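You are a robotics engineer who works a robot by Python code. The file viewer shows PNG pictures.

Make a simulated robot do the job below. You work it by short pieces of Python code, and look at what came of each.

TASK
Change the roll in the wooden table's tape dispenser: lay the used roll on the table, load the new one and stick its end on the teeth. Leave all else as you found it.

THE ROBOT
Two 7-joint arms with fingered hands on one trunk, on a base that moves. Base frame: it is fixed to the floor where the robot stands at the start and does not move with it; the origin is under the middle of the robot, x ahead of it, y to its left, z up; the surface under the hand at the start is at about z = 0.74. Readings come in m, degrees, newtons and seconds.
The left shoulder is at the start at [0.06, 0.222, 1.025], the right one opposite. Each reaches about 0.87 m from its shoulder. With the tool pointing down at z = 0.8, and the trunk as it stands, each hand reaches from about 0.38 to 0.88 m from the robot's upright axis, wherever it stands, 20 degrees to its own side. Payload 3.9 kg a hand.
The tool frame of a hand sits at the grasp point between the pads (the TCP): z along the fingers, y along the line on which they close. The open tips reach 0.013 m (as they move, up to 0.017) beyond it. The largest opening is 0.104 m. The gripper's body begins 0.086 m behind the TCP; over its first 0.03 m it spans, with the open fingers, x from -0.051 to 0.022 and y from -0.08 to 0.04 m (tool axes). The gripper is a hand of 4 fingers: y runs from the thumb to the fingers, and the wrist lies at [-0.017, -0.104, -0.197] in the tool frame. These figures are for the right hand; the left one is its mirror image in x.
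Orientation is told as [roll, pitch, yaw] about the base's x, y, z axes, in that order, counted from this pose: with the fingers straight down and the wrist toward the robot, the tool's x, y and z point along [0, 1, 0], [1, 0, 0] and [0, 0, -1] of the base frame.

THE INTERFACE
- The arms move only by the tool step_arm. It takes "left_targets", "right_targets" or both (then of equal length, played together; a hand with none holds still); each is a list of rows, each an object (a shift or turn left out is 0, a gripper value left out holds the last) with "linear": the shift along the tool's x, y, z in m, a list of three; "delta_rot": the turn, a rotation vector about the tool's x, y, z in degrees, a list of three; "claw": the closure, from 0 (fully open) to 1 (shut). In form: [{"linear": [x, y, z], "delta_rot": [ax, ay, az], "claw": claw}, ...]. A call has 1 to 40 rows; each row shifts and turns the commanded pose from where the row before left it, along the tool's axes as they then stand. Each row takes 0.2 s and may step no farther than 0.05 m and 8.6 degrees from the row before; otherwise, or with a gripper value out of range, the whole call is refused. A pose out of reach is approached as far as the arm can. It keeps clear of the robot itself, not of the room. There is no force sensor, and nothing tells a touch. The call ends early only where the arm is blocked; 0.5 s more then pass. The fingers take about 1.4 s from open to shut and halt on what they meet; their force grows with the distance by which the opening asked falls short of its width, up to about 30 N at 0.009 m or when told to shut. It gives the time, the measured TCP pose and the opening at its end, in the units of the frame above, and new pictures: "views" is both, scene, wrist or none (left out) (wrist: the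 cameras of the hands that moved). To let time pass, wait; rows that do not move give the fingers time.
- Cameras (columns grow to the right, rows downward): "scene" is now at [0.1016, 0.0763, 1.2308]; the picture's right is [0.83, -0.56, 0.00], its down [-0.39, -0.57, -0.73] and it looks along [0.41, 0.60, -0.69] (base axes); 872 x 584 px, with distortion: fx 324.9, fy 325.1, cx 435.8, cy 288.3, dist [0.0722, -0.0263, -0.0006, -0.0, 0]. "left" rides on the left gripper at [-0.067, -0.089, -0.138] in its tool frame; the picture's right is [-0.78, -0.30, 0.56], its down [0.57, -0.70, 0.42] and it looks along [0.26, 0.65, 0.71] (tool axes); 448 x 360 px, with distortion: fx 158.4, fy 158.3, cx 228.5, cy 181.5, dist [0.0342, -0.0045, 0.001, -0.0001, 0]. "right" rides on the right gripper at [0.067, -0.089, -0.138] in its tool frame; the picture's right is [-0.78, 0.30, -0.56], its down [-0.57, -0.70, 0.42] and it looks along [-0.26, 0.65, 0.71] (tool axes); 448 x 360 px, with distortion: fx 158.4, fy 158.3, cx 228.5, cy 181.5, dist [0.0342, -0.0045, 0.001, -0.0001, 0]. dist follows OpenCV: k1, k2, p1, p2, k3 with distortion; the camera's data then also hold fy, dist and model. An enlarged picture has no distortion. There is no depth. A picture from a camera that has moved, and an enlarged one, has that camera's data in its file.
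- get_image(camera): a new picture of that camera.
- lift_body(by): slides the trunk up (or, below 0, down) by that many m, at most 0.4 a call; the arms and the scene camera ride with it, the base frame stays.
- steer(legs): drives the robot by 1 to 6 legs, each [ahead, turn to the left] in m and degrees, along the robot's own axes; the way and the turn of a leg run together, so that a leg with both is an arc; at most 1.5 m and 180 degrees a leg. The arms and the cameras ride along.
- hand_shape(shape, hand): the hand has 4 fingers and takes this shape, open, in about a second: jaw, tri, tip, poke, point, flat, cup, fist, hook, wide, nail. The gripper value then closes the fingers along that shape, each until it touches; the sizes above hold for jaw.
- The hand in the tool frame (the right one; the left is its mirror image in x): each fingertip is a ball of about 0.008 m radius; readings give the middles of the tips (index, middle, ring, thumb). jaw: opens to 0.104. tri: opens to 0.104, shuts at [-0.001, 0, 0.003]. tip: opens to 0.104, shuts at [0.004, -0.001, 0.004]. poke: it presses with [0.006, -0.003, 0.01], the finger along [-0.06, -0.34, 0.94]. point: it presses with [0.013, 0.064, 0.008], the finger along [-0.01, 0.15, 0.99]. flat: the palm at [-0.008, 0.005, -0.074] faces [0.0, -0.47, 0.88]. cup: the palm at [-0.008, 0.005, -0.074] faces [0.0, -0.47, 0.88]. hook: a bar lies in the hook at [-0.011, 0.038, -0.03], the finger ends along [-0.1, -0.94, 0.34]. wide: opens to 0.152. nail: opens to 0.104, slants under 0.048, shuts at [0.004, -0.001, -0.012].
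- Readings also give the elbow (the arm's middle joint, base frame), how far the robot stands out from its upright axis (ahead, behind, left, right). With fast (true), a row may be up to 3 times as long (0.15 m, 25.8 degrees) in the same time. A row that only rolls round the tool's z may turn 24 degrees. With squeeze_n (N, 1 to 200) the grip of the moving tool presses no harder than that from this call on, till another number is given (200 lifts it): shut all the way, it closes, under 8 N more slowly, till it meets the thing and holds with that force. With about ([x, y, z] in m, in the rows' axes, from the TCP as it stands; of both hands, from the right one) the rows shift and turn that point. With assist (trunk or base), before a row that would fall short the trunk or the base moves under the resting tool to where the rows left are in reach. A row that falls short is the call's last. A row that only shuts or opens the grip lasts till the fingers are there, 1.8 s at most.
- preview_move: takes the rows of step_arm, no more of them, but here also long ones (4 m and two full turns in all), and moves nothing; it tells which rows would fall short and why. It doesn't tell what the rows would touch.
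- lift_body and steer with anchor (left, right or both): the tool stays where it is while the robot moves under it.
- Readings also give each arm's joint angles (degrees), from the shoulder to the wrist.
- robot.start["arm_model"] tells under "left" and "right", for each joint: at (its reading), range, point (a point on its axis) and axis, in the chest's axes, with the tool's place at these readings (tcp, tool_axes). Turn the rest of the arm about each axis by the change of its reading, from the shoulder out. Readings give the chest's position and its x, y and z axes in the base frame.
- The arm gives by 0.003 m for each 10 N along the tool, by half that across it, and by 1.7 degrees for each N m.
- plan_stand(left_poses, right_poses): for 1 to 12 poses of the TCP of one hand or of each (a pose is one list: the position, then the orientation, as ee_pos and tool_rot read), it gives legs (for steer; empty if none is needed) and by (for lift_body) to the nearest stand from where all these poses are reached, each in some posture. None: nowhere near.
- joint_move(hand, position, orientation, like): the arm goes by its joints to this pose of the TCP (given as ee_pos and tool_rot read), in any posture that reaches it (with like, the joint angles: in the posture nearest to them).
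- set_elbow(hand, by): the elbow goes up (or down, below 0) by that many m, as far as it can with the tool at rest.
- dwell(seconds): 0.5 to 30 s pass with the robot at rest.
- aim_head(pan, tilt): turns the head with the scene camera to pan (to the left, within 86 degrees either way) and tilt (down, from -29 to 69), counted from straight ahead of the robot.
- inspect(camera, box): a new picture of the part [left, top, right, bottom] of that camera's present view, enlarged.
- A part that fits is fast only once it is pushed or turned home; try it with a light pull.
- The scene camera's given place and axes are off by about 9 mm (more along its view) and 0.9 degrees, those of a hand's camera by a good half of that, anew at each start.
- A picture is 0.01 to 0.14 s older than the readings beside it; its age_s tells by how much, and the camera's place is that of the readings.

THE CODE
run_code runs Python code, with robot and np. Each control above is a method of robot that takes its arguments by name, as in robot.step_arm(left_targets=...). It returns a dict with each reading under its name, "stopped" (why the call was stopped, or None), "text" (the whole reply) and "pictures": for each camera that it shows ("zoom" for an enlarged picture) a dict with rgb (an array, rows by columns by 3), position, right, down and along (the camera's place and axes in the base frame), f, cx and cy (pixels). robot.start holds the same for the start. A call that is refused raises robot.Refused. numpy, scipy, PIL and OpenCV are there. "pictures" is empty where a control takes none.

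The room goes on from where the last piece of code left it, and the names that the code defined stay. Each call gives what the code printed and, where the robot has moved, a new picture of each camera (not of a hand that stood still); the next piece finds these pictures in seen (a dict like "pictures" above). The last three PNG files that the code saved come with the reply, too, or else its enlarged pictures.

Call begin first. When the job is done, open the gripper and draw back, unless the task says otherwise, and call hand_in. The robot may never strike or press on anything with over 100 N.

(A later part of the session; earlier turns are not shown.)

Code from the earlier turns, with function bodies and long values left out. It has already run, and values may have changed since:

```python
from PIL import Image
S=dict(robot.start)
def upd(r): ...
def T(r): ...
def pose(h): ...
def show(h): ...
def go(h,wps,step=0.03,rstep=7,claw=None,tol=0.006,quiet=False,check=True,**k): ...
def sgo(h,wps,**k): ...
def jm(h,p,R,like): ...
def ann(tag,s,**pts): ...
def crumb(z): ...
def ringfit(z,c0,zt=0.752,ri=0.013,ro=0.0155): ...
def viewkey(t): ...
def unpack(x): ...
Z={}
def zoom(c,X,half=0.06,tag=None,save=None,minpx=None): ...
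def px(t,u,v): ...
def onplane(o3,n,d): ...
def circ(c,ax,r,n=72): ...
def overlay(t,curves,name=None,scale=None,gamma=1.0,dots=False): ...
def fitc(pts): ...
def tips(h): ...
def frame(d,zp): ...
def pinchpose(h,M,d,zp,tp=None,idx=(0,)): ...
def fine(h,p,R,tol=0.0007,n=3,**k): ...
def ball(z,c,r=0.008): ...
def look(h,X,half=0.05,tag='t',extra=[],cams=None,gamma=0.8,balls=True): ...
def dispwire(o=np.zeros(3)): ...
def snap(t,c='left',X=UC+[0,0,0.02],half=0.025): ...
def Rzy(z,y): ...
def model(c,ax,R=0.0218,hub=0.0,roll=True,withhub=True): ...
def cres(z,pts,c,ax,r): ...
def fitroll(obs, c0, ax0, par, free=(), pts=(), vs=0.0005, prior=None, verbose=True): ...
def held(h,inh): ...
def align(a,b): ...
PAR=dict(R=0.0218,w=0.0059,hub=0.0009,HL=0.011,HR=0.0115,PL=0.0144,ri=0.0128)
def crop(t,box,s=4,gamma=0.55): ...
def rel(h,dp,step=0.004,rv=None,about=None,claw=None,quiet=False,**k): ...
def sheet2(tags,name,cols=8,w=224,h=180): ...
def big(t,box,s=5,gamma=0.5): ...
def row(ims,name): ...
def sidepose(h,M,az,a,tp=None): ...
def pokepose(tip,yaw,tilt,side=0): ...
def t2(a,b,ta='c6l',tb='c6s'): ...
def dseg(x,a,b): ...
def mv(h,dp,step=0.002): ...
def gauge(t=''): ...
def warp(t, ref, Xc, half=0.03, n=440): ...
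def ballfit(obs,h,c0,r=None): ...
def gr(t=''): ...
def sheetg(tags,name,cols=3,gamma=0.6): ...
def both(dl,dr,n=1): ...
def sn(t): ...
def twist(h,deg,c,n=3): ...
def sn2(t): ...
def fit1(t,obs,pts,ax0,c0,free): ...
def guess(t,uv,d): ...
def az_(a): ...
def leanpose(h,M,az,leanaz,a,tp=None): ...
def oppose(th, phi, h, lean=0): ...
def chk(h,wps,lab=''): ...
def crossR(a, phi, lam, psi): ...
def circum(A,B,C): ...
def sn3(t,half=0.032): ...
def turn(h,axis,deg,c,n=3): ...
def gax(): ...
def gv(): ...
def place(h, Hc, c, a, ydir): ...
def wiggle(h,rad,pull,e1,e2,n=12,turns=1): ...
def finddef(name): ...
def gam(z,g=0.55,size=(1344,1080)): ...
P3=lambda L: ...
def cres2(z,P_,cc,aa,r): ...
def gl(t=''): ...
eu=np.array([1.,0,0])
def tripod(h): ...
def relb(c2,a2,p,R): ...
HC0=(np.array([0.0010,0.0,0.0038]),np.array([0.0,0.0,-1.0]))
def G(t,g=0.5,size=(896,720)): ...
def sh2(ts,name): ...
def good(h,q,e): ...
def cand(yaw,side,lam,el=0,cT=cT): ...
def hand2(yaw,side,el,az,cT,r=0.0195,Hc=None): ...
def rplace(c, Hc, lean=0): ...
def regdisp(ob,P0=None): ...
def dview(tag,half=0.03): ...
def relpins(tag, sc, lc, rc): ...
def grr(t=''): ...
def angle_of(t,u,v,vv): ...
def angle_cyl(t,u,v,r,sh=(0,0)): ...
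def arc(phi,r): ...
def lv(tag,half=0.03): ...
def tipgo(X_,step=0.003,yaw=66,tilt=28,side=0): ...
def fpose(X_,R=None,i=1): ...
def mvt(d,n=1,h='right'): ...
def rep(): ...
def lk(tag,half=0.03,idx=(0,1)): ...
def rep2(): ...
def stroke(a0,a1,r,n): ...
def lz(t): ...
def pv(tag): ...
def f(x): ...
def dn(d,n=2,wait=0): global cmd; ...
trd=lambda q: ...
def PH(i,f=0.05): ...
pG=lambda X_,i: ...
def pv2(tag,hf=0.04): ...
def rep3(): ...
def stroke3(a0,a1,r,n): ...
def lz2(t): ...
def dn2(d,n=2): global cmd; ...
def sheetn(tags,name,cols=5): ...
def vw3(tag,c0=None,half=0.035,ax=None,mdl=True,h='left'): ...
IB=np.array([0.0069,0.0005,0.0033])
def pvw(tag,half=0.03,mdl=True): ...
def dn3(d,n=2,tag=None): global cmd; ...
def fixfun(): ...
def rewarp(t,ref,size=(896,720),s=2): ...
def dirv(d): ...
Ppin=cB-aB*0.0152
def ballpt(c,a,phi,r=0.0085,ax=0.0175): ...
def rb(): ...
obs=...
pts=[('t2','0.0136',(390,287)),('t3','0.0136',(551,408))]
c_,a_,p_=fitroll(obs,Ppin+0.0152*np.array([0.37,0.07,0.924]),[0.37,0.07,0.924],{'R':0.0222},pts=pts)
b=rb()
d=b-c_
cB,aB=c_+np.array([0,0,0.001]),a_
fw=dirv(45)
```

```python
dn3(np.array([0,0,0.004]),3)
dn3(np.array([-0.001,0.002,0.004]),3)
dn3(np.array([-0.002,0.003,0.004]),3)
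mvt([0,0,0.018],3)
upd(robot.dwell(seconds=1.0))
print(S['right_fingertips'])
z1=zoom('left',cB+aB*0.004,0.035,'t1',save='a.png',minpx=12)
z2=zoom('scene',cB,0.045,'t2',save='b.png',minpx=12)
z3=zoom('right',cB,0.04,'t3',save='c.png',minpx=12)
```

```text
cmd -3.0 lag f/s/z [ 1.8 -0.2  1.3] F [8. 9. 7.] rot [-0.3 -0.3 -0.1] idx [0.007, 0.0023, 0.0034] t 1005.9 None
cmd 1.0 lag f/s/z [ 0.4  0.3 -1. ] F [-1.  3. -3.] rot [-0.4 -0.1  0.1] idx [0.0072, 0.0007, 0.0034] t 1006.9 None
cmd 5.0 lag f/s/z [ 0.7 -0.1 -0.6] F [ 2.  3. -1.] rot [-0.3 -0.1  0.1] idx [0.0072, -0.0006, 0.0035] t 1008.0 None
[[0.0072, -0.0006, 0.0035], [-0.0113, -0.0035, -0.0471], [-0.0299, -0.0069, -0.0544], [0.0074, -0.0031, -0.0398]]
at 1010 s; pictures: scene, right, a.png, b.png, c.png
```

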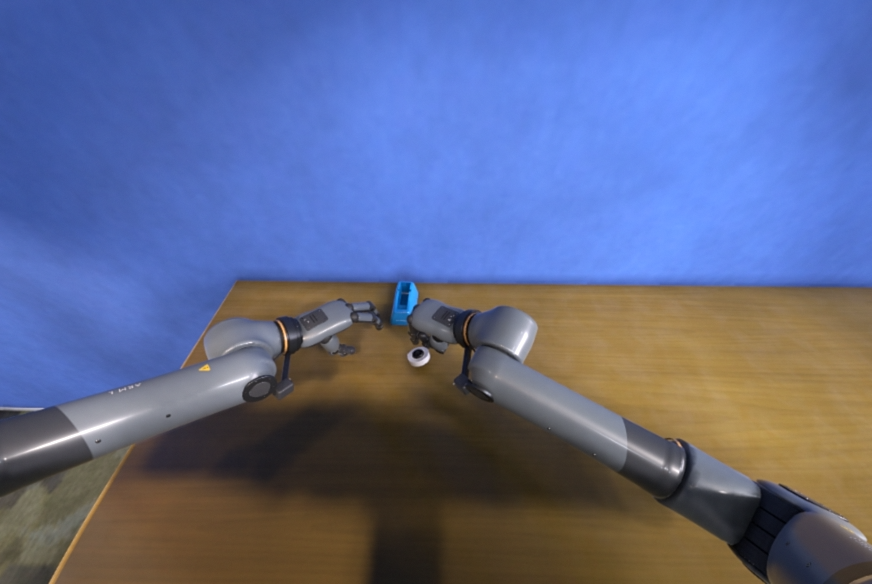

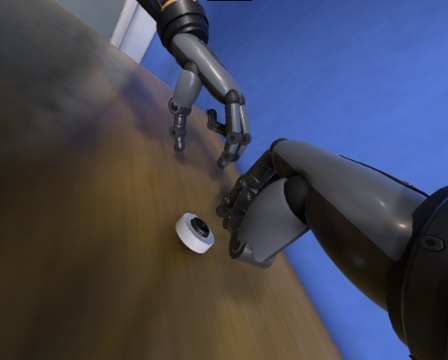

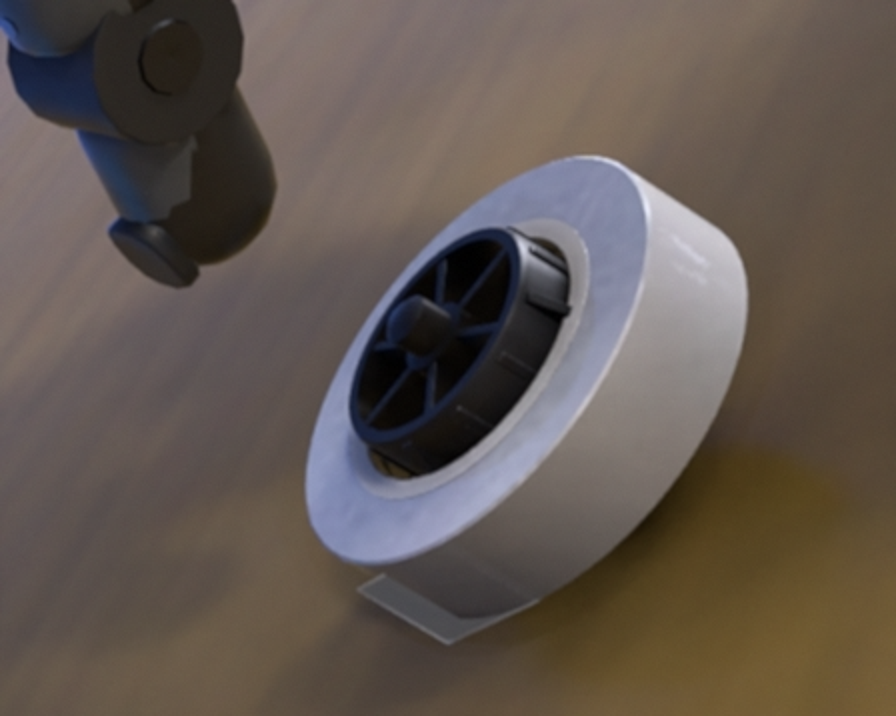

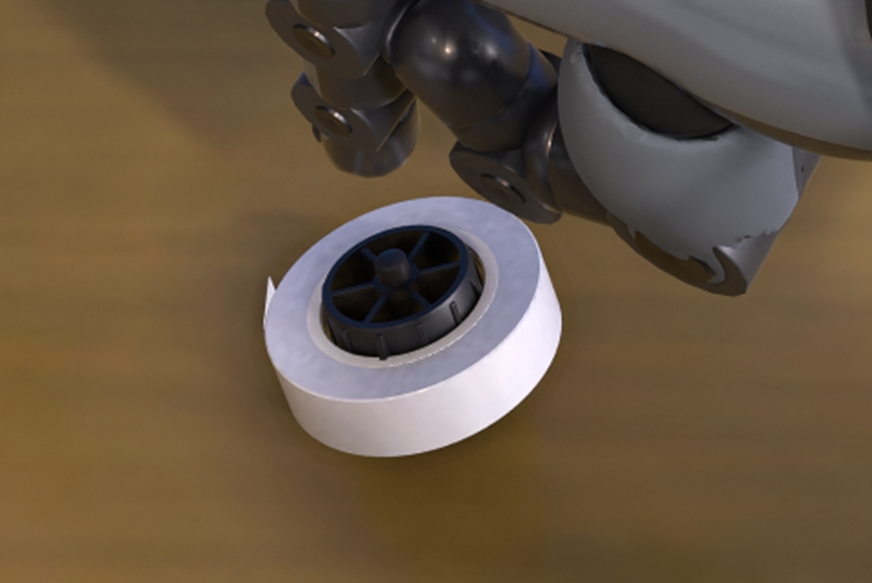

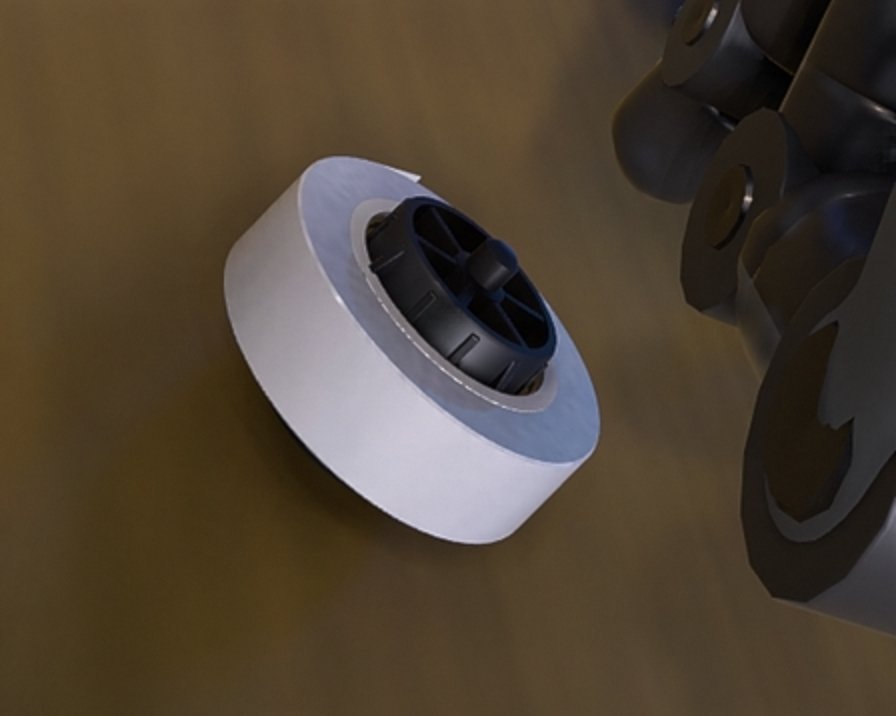

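```python
obs=[('t1','0.006','R',[(590,156),(640,190),(645,250),(610,360),(540,465),(440,545),(360,562),(312,520),(315,430),(470,210),(530,170)]),
     ('t1','-0.006','R',[(740,255),(745,320),(715,405),(650,505),(570,580)]),
     ('t3','0.006','R',[(335,156),(300,190),(315,260),(365,340),(450,420),(540,462),(592,445),(595,390),(380,165)]),
     ('t3','-0.006','R',[(226,265),(235,335),(280,415),(370,500),(470,544)])]
pts=[('t1','0.0136',(403,317)),('t3','0.0136',(500,257))]
c_,a_,p_=fitroll(obs,[0.650,0.114,0.7554],[0.24,0.3,0.924],{'R':0.0222},pts=pts)
print('tilt',np.degrees(np.arccos(a_[2])),'az',np.degrees(np.arctan2(a_[1],a_[0])))
cB,aB=c_,a_
overlay('t1',model(c_,a_,0.0222,hub=-0.0008),'a.png')
overlay('t3',model(c_,a_,0.0222,hub=-0.0008),'b.png')
overlay('t2',model(c_,a_,0.0222,hub=-0.0008),'c.png')
Rn=T([-5,-22,82]); b0=ballpt(cB,aB,-5,r=0.0075)
print(b0)
chk('right',[(b0+np.array([0,0,0.02])-Rn@IB,Rn),(b0+np.array([0.005,-0.01,-0.025])-Rn@IB,Rn)])
```

```text
c [0.6509 0.1117 0.7546] ax [0.2404 0.2659 0.9336] {} rms 1.41 sd [0.46 0.73 0.48 0.19 0.19] {'t1': array([ 0.4, -1.2,  0.5]), 't3': array([-0.4,  1.2, -0.5])}
tilt 21.002819519273498 az 47.88674966804797
[0.6624 0.1155 0.7693]
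 right [ 36.  43. -54. 101.  88. -35. -46.] err 0.0 elb [ 0.4  -0.3   0.96] maxflex 113.0 min|q6| 33.0
at 1010 s; pictures: a.png, b.png, c.png
```

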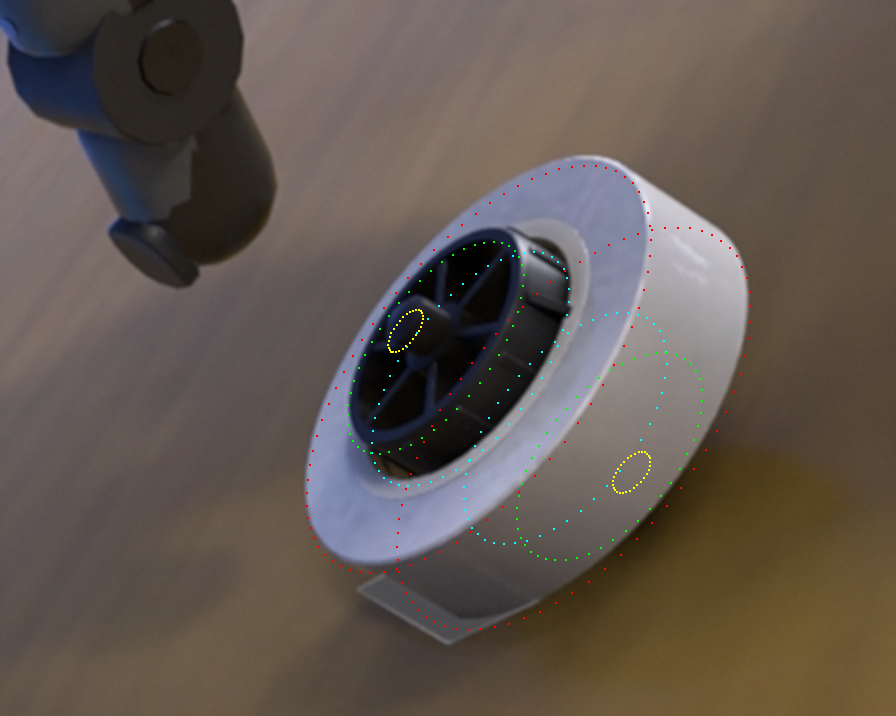

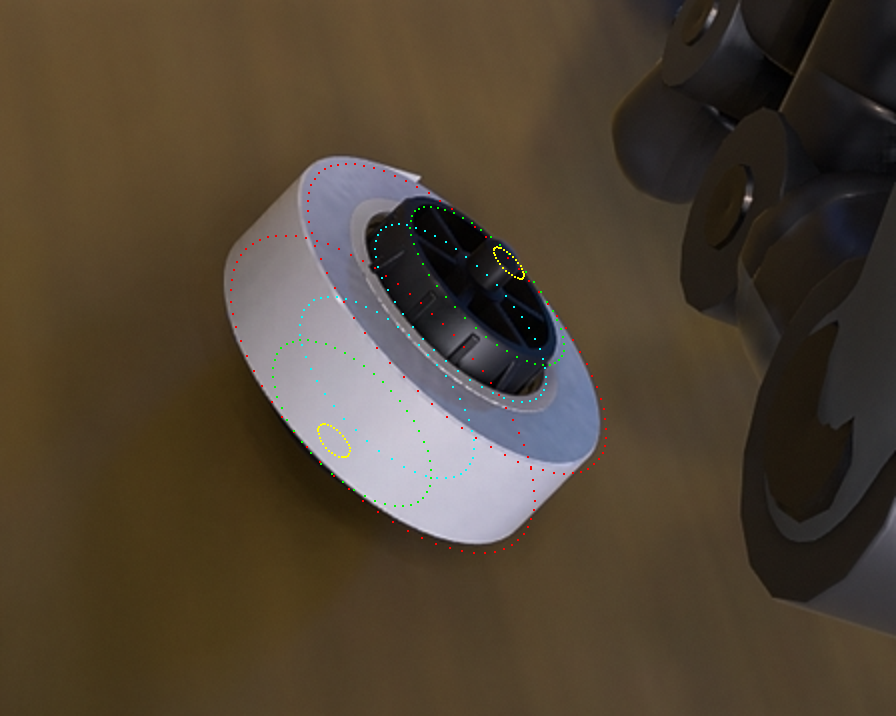

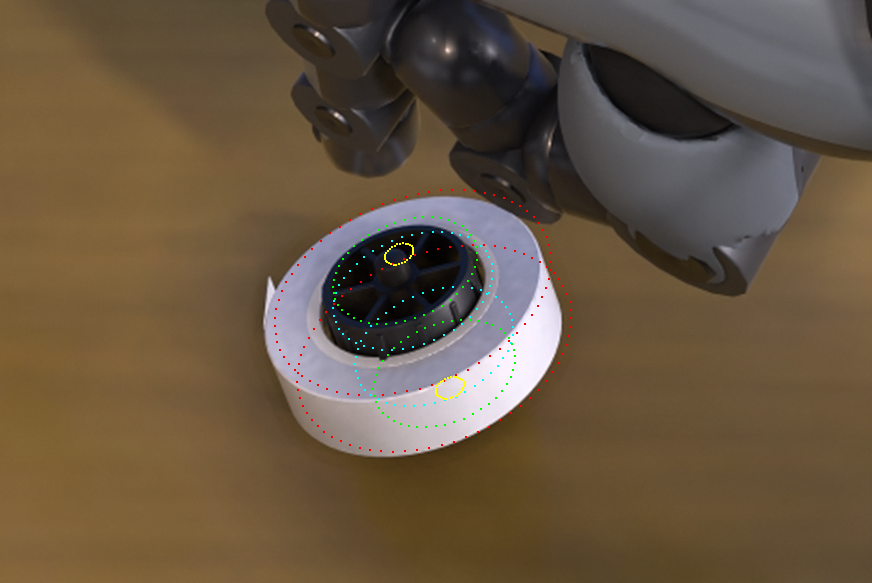

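```python
cB=np.array([0.6505,0.1129,0.7548]); aB=np.array([0.256,0.283,0.924]); aB/=np.linalg.norm(aB)
Rn=T([-5,-22,82]); b0=ballpt(cB,aB,0,r=0.0068); print(b0)
p,R=pose('right')
go('right',[(b0+np.array([0,0,0.02])-Rn@IB,Rn)],step=0.006)
fine('right',b0+np.array([0,0,0.005])-Rn@IB,Rn,step=0.004)
print(rb(),S['right_fingertips'][0])
z1=zoom('left',cB+aB*0.008,0.03,'t1',save='a.png',minpx=12)
z2=zoom('scene',cB+aB*0.008,0.045,'t2',save='b.png',minpx=12)
z3=zoom('right',cB+aB*0.008,0.035,'t3',save='c.png',minpx=12)
```

```text
[0.6615 0.1176 0.7692]
right pos [0.6668 0.1151 0.7937] rpy [ -5.3 -22.   82. ] gap 0.0 q [44.5, 49.4, -61.2, 107.8, 87.4, -29.6, -35.2] elbow [ 0.4188 -0.3198  1.0009] t 1011.2
right pos [0.6683 0.1158 0.7774] rpy [ -5.1 -21.9  82.4] gap 0.0 q [43.6, 48.0, -61.3, 105.7, 88.9, -29.7, -38.7] elbow [ 0.4158 -0.3145  0.995 ] t 1013.6
[0.6621 0.1186 0.774 ] [0.0072, -0.0006, 0.0035]
at 1014 s; pictures: scene, right, a.png, b.png, c.png
```

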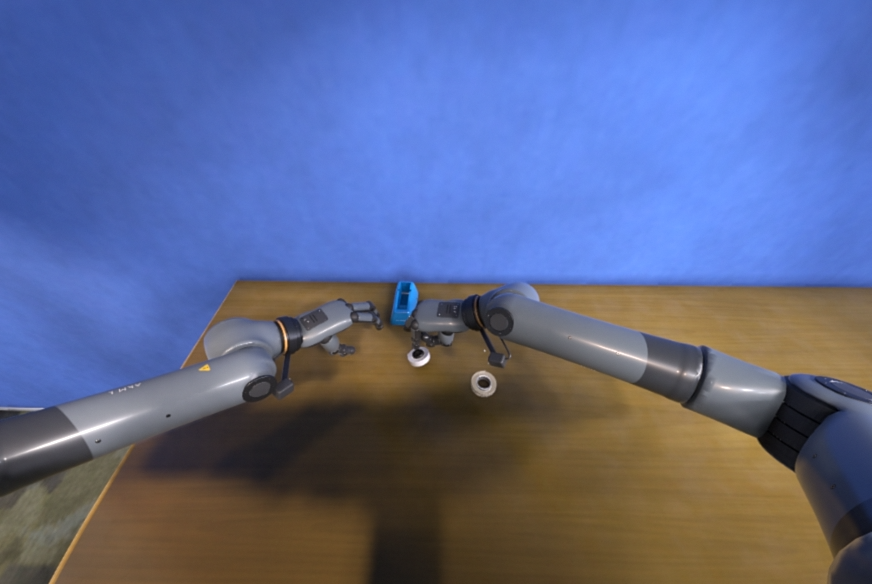

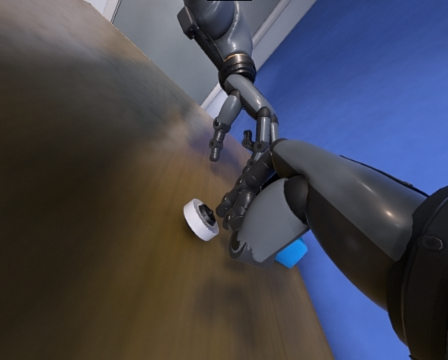

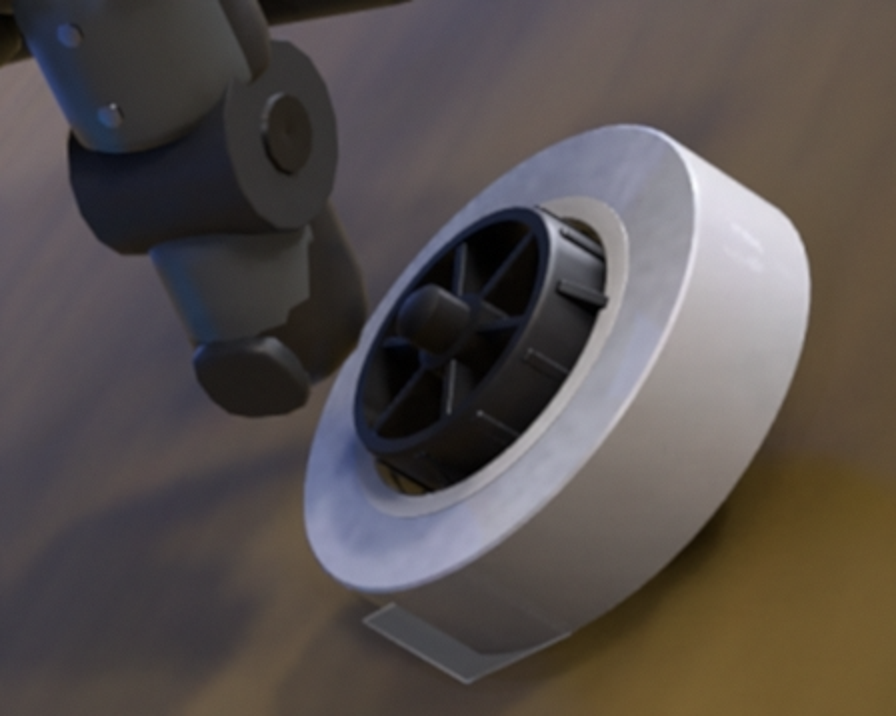

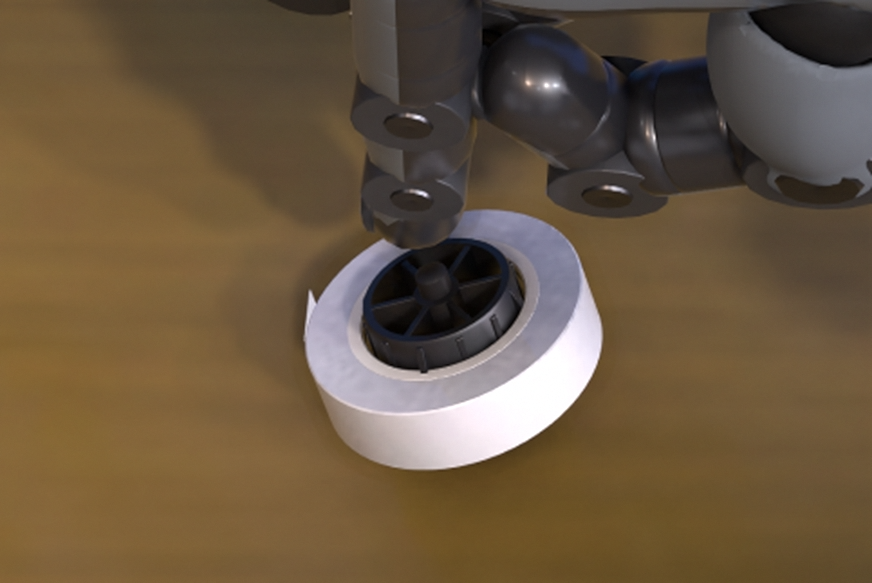

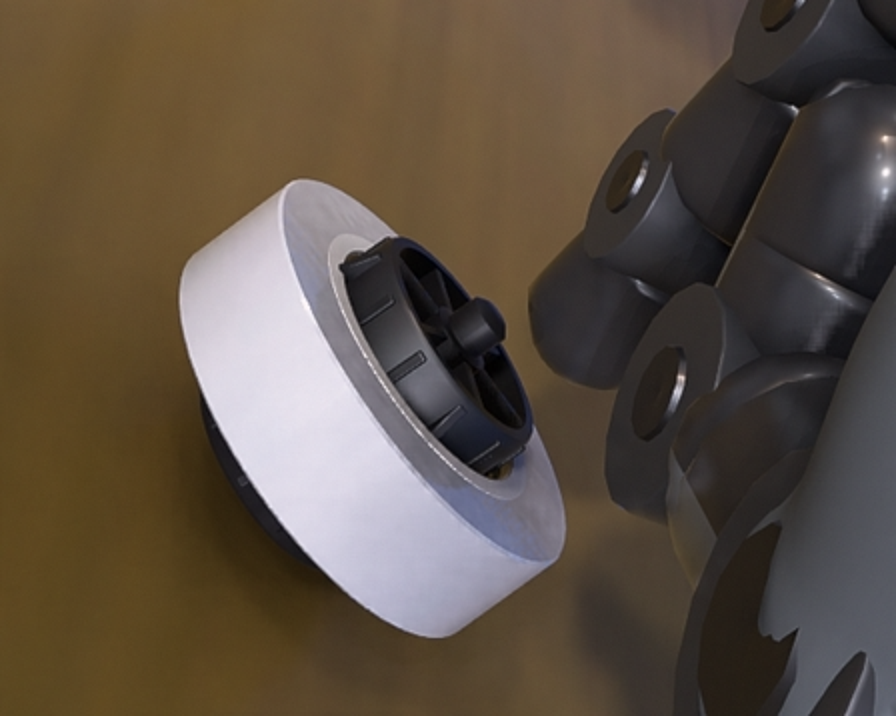

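```python
mvt([-0.0006,-0.0012,-0.0042],3); print(rb())
z1=zoom('left',cB+aB*0.008,0.03,'t0',save='a.png',minpx=12)
mvt([0.0008,-0.0012,-0.0008],2); print(rb())
mvt([0.0012,-0.002,-0.0003],2); print(rb())
mvt([0.0008,-0.002,-0.0002],2); print(rb())
z1=zoom('left',cB+aB*0.008,0.03,'t1',save='b.png',minpx=12)
z2=zoom('scene',cB+aB*0.008,0.04,'t2',save='c.png',minpx=12)
```

```text
[0.6612 0.1161 0.7696]
[0.6607 0.1146 0.7694]
[0.6623 0.112  0.7681]
[0.6624 0.1103 0.7685]
at 1017 s; pictures: scene, right, a.png, b.png, c.png
```

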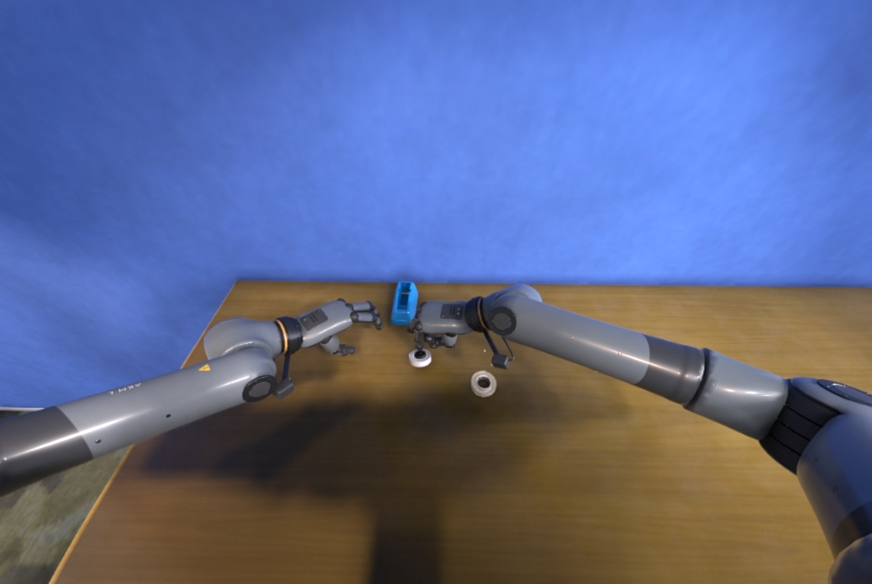

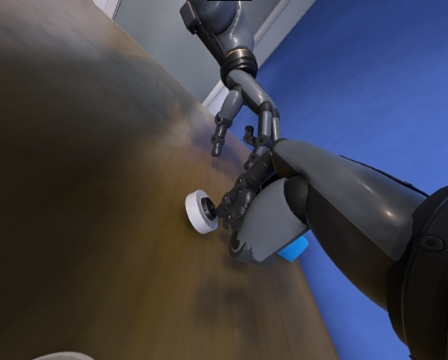

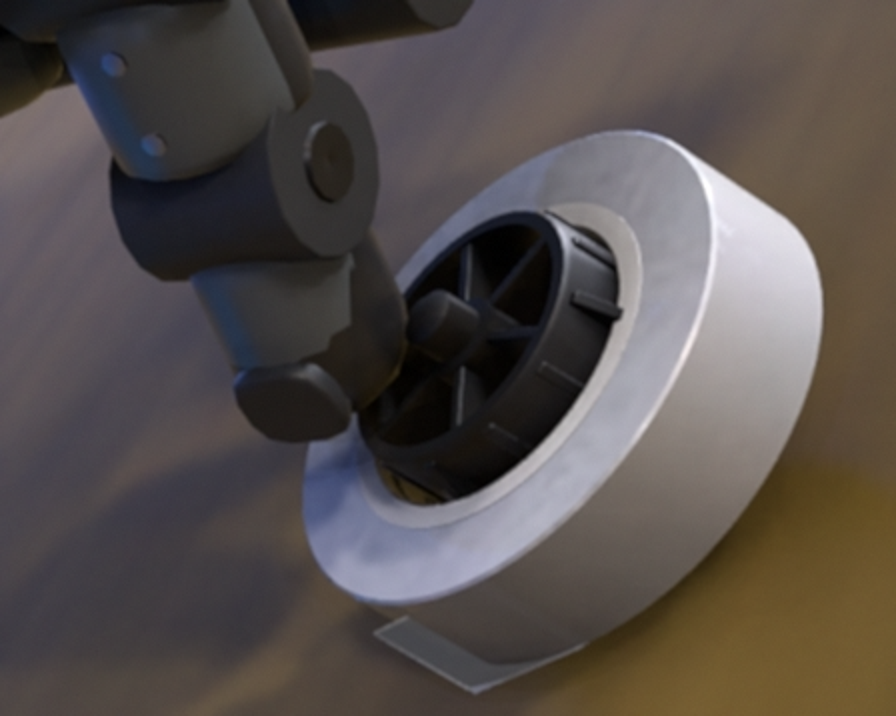

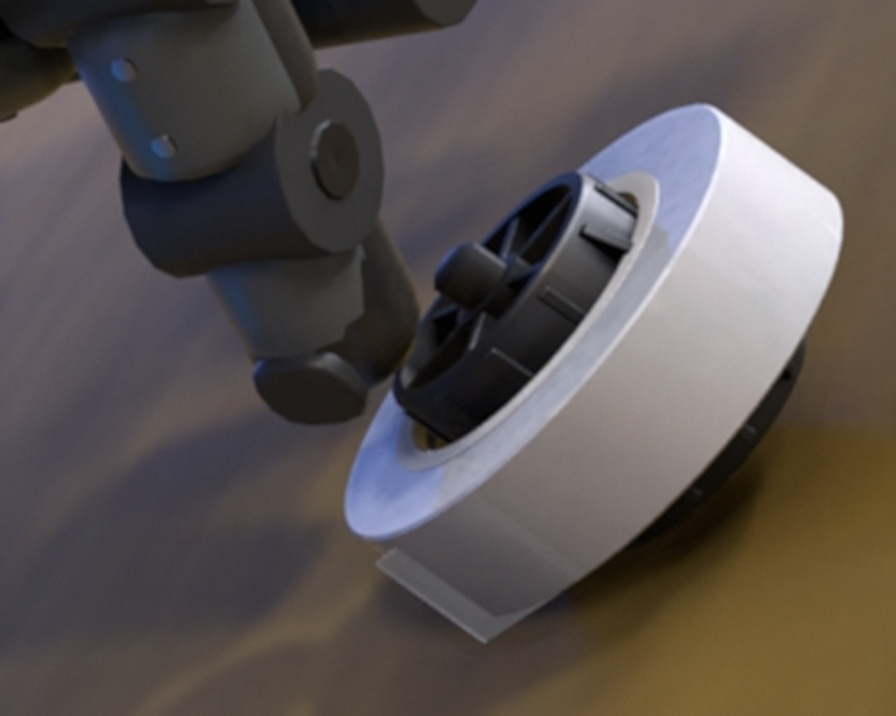

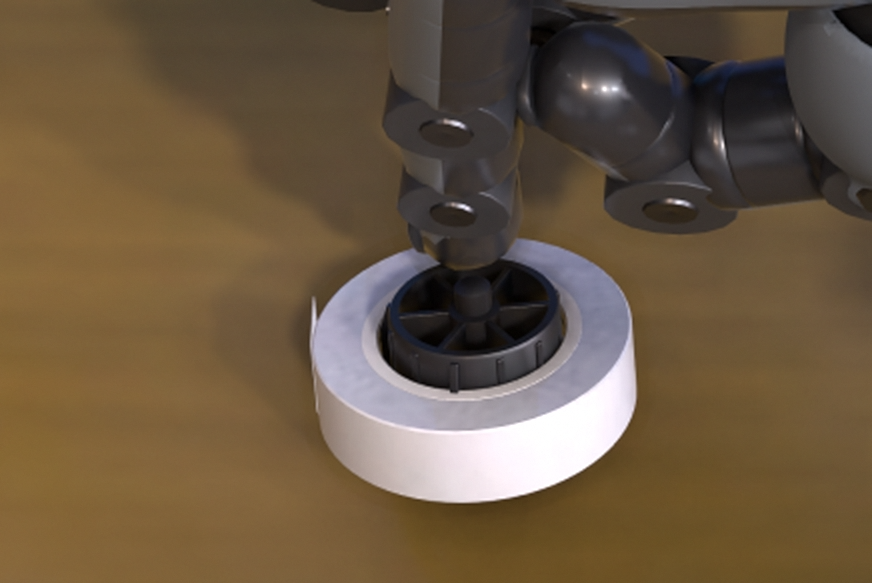

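```python
Adir=dirv(82); cB=np.array([0.6515,0.109,0.7554]); aB=np.array([0.38,0.03,0.924])
p_0,R_0=pose('right'); cmd=np.zeros(3)
def shots(k):
    zoom('left',cB+aB*0.006,0.028,'m%d'%k,minpx=12); zoom('scene',cB+aB*0.004,0.034,'s%d'%k,minpx=12)
shots(0)
for i in range(2):
    dn3(-Adir*0.0007-eu*0.0005+np.array([0,0,-0.003]),2); shots(i+1); print(rb())
def pair(ks,name):
    ims=[[Image.fromarray((255*(Z[c+str(k)]['rgb']/255.)**0.7).astype(np.uint8)) for k in ks] for c in 'ms']
    w=2000//len(ks) if len(ks)>2 else 896
    h1=int(w*360/448); h2=int(w*584/872)
    o=Image.new('RGB',(w*len(ks),h1+h2))
    for j in range(len(ks)):
        o.paste(ims[0][j].resize((w,h1),Image.BICUBIC),(w*j,0)); o.paste(ims[1][j].resize((w,h2),Image.BICUBIC),(w*j,h1))
    o.save(name)
pair([0,1,2],'a.png')
```

```text
cmd -3.0 lag f/s/z [ 0.6 -1.6  1.1] F [11.  3.  5.] rot [ 0.1 -0.   0. ] idx [0.0072, 0.0015, 0.0036] t 1018.1 None
[0.6634 0.11   0.7666]
cmd -6.0 lag f/s/z [ 2.  -0.8  3.3] F [ 8. 15. 15.] rot [ 0.2 -0.1  0.1] idx [0.0066, 0.0, 0.0035] t 1019.0 None
[0.6622 0.1108 0.7658]
at 1019 s; pictures: scene, a.png
```

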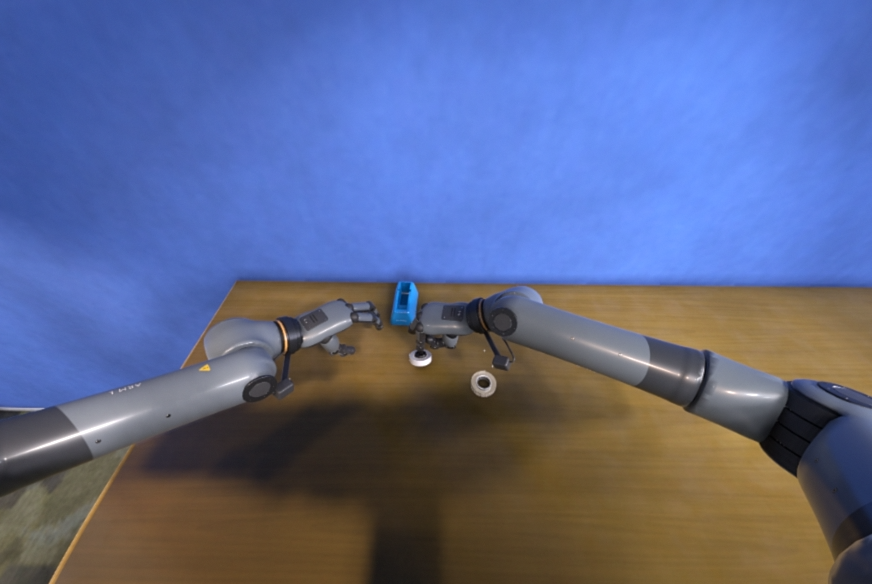

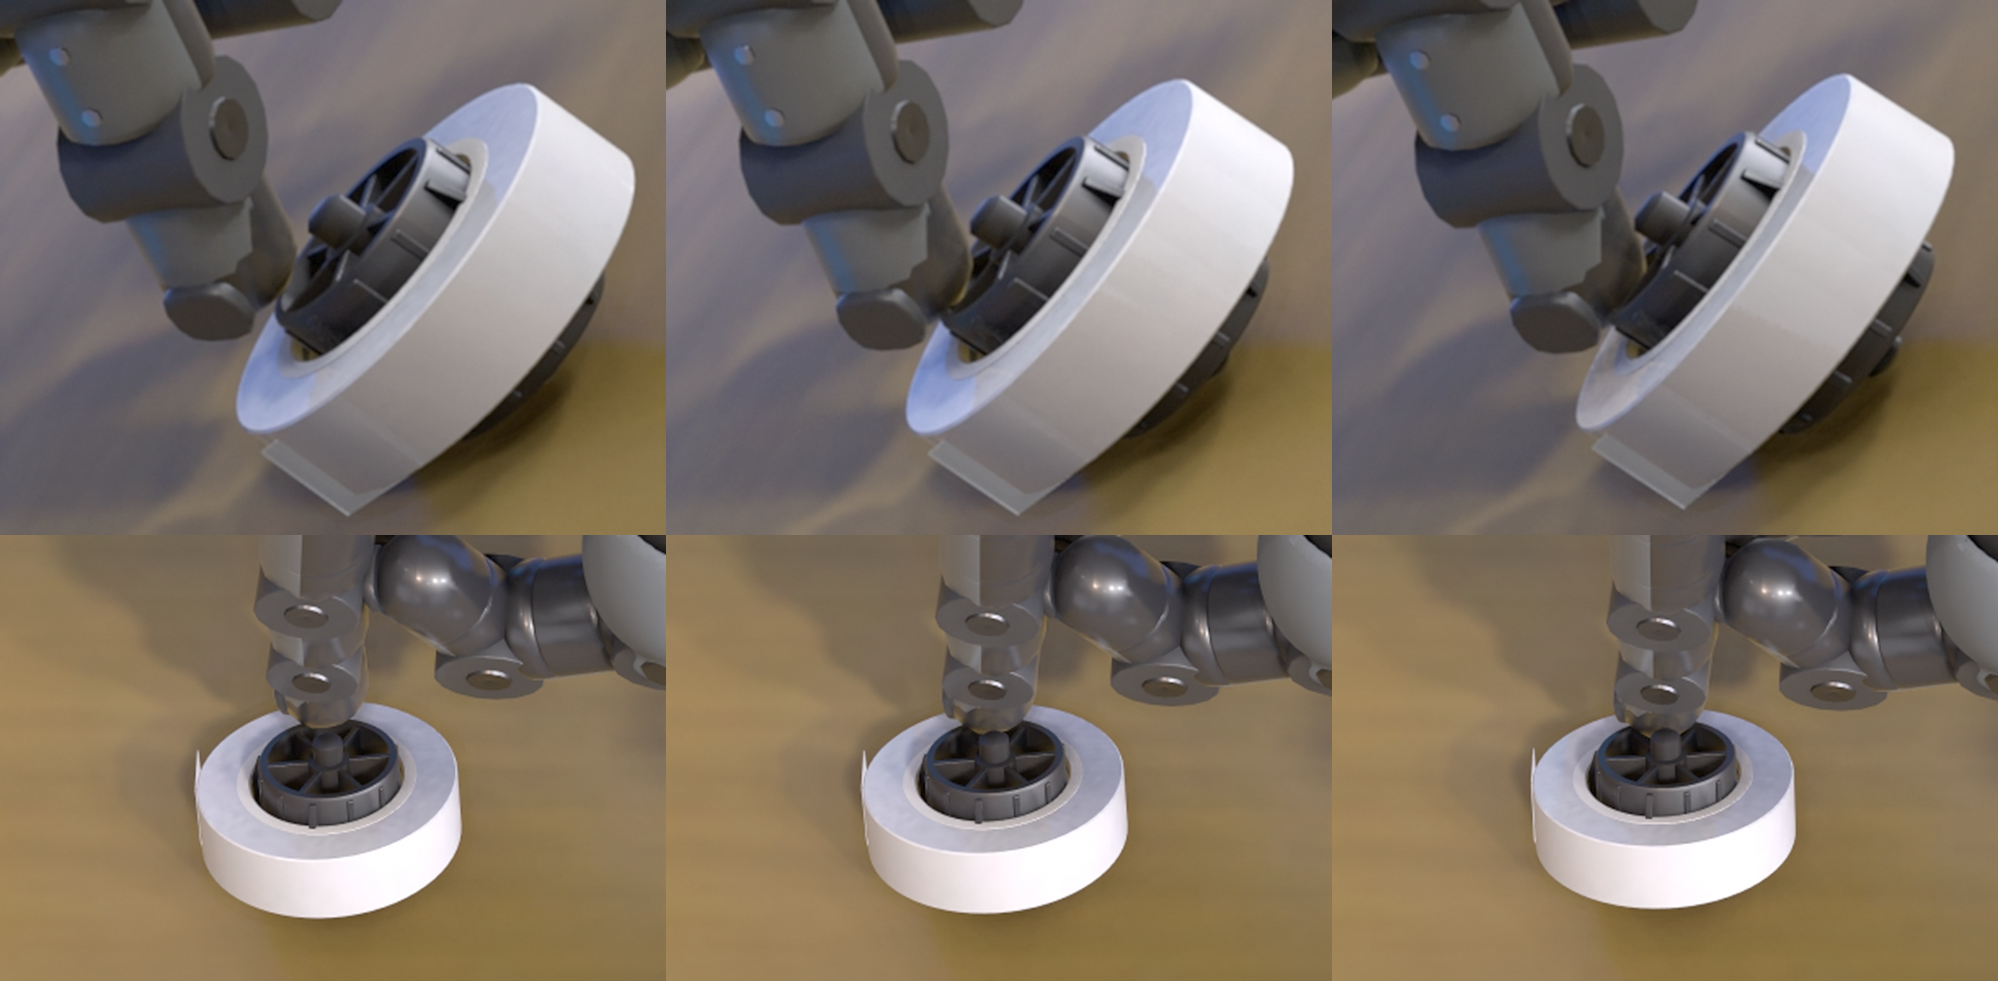

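```python
for i in range(3):
    dn3(-Adir*0.0011-eu*0.0011+np.array([0,0,-0.002]),2); shots(i+3); print(rb())
pair([3,4,5],'a.png')
```

```text
cmd -8.0 lag f/s/z [ 0.8 -0.3  0.2] F [2. 5. 2.] rot [0.  0.1 0. ] idx [0.0066, -0.0015, 0.0034] t 1020.1 None
[0.6603 0.1086 0.7607]
cmd -10.0 lag f/s/z [1.5 0.4 0.3] F [-1. 10.  3.] rot [-0.1 -0.1  0.1] idx [0.0073, -0.0001, 0.0028] t 1021.1 None
[0.6585 0.1083 0.7587]
cmd -12.0 lag f/s/z [ 2.   0.5 -0.4] F [-2. 12.  1.] rot [0.  0.2 0.1] idx [0.0073, -0.0001, 0.0028] t 1021.9 None
[0.6572 0.1077 0.7561]
at 1022 s; pictures: scene, right, a.png
```

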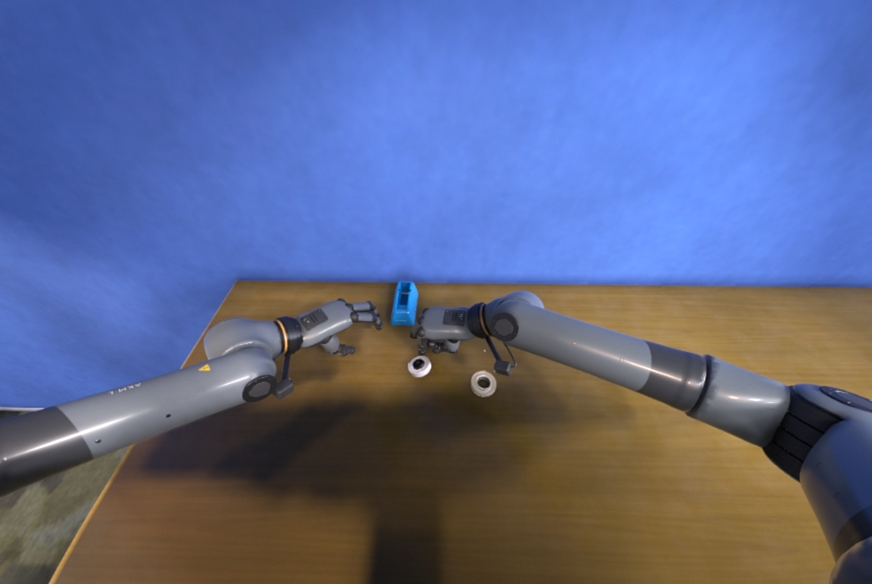

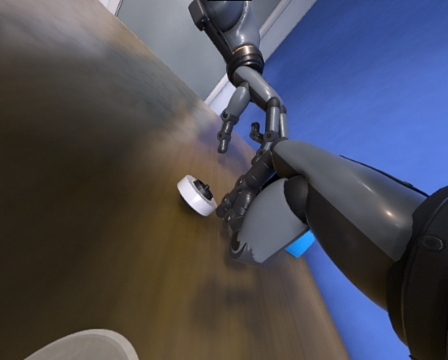

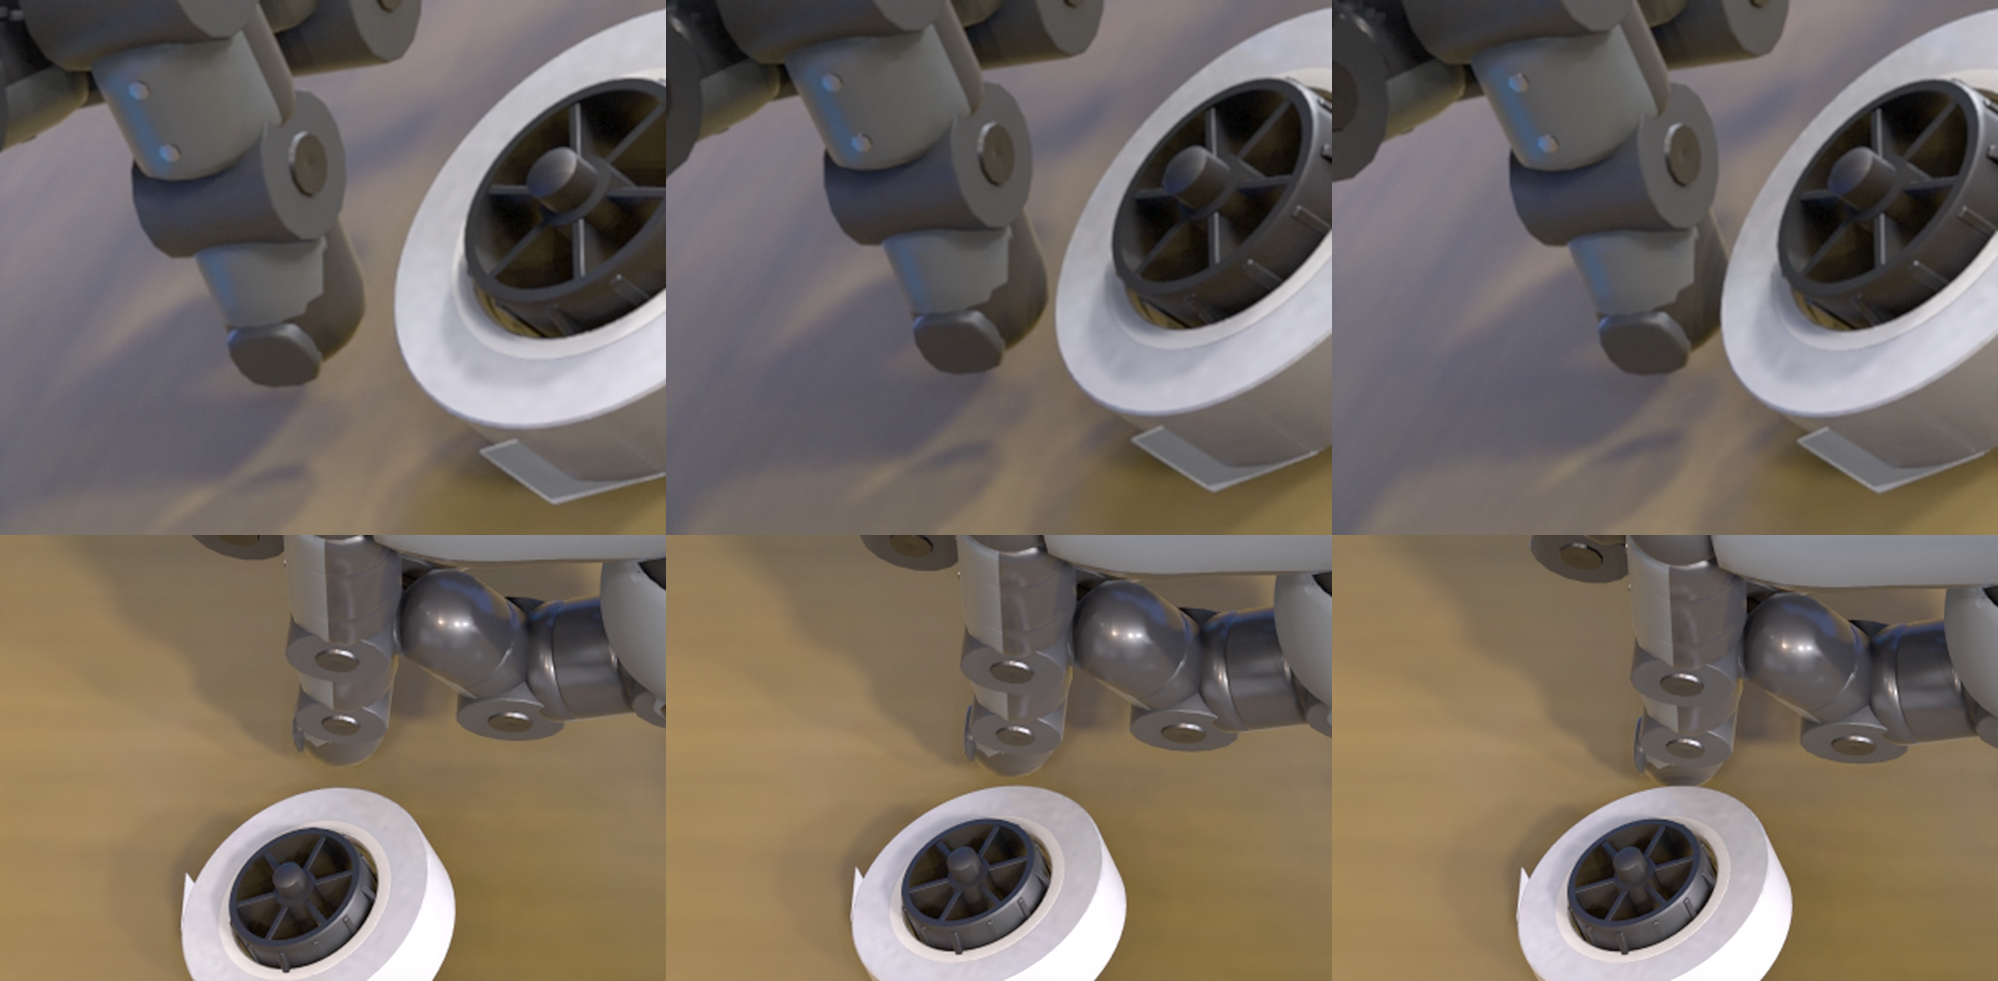

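```python
mvt([0.004,0,0.012],3); mvt([0,0,0.04],4)
show('right')
print('HC0',HC0)
```

```text
right pos [0.6688 0.1027 0.8132] rpy [ -5.1 -21.9  82.6] gap 0.0 q [44.2, 51.7, -58.3, 109.9, 90.0, -32.2, -36.2] elbow [ 0.415  -0.325   1.0114] t 1024.1
HC0 (array([0.001 , 0.    , 0.0038]), array([ 0.,  0., -1.]))
at 1024 s; pictures: scene, right
```

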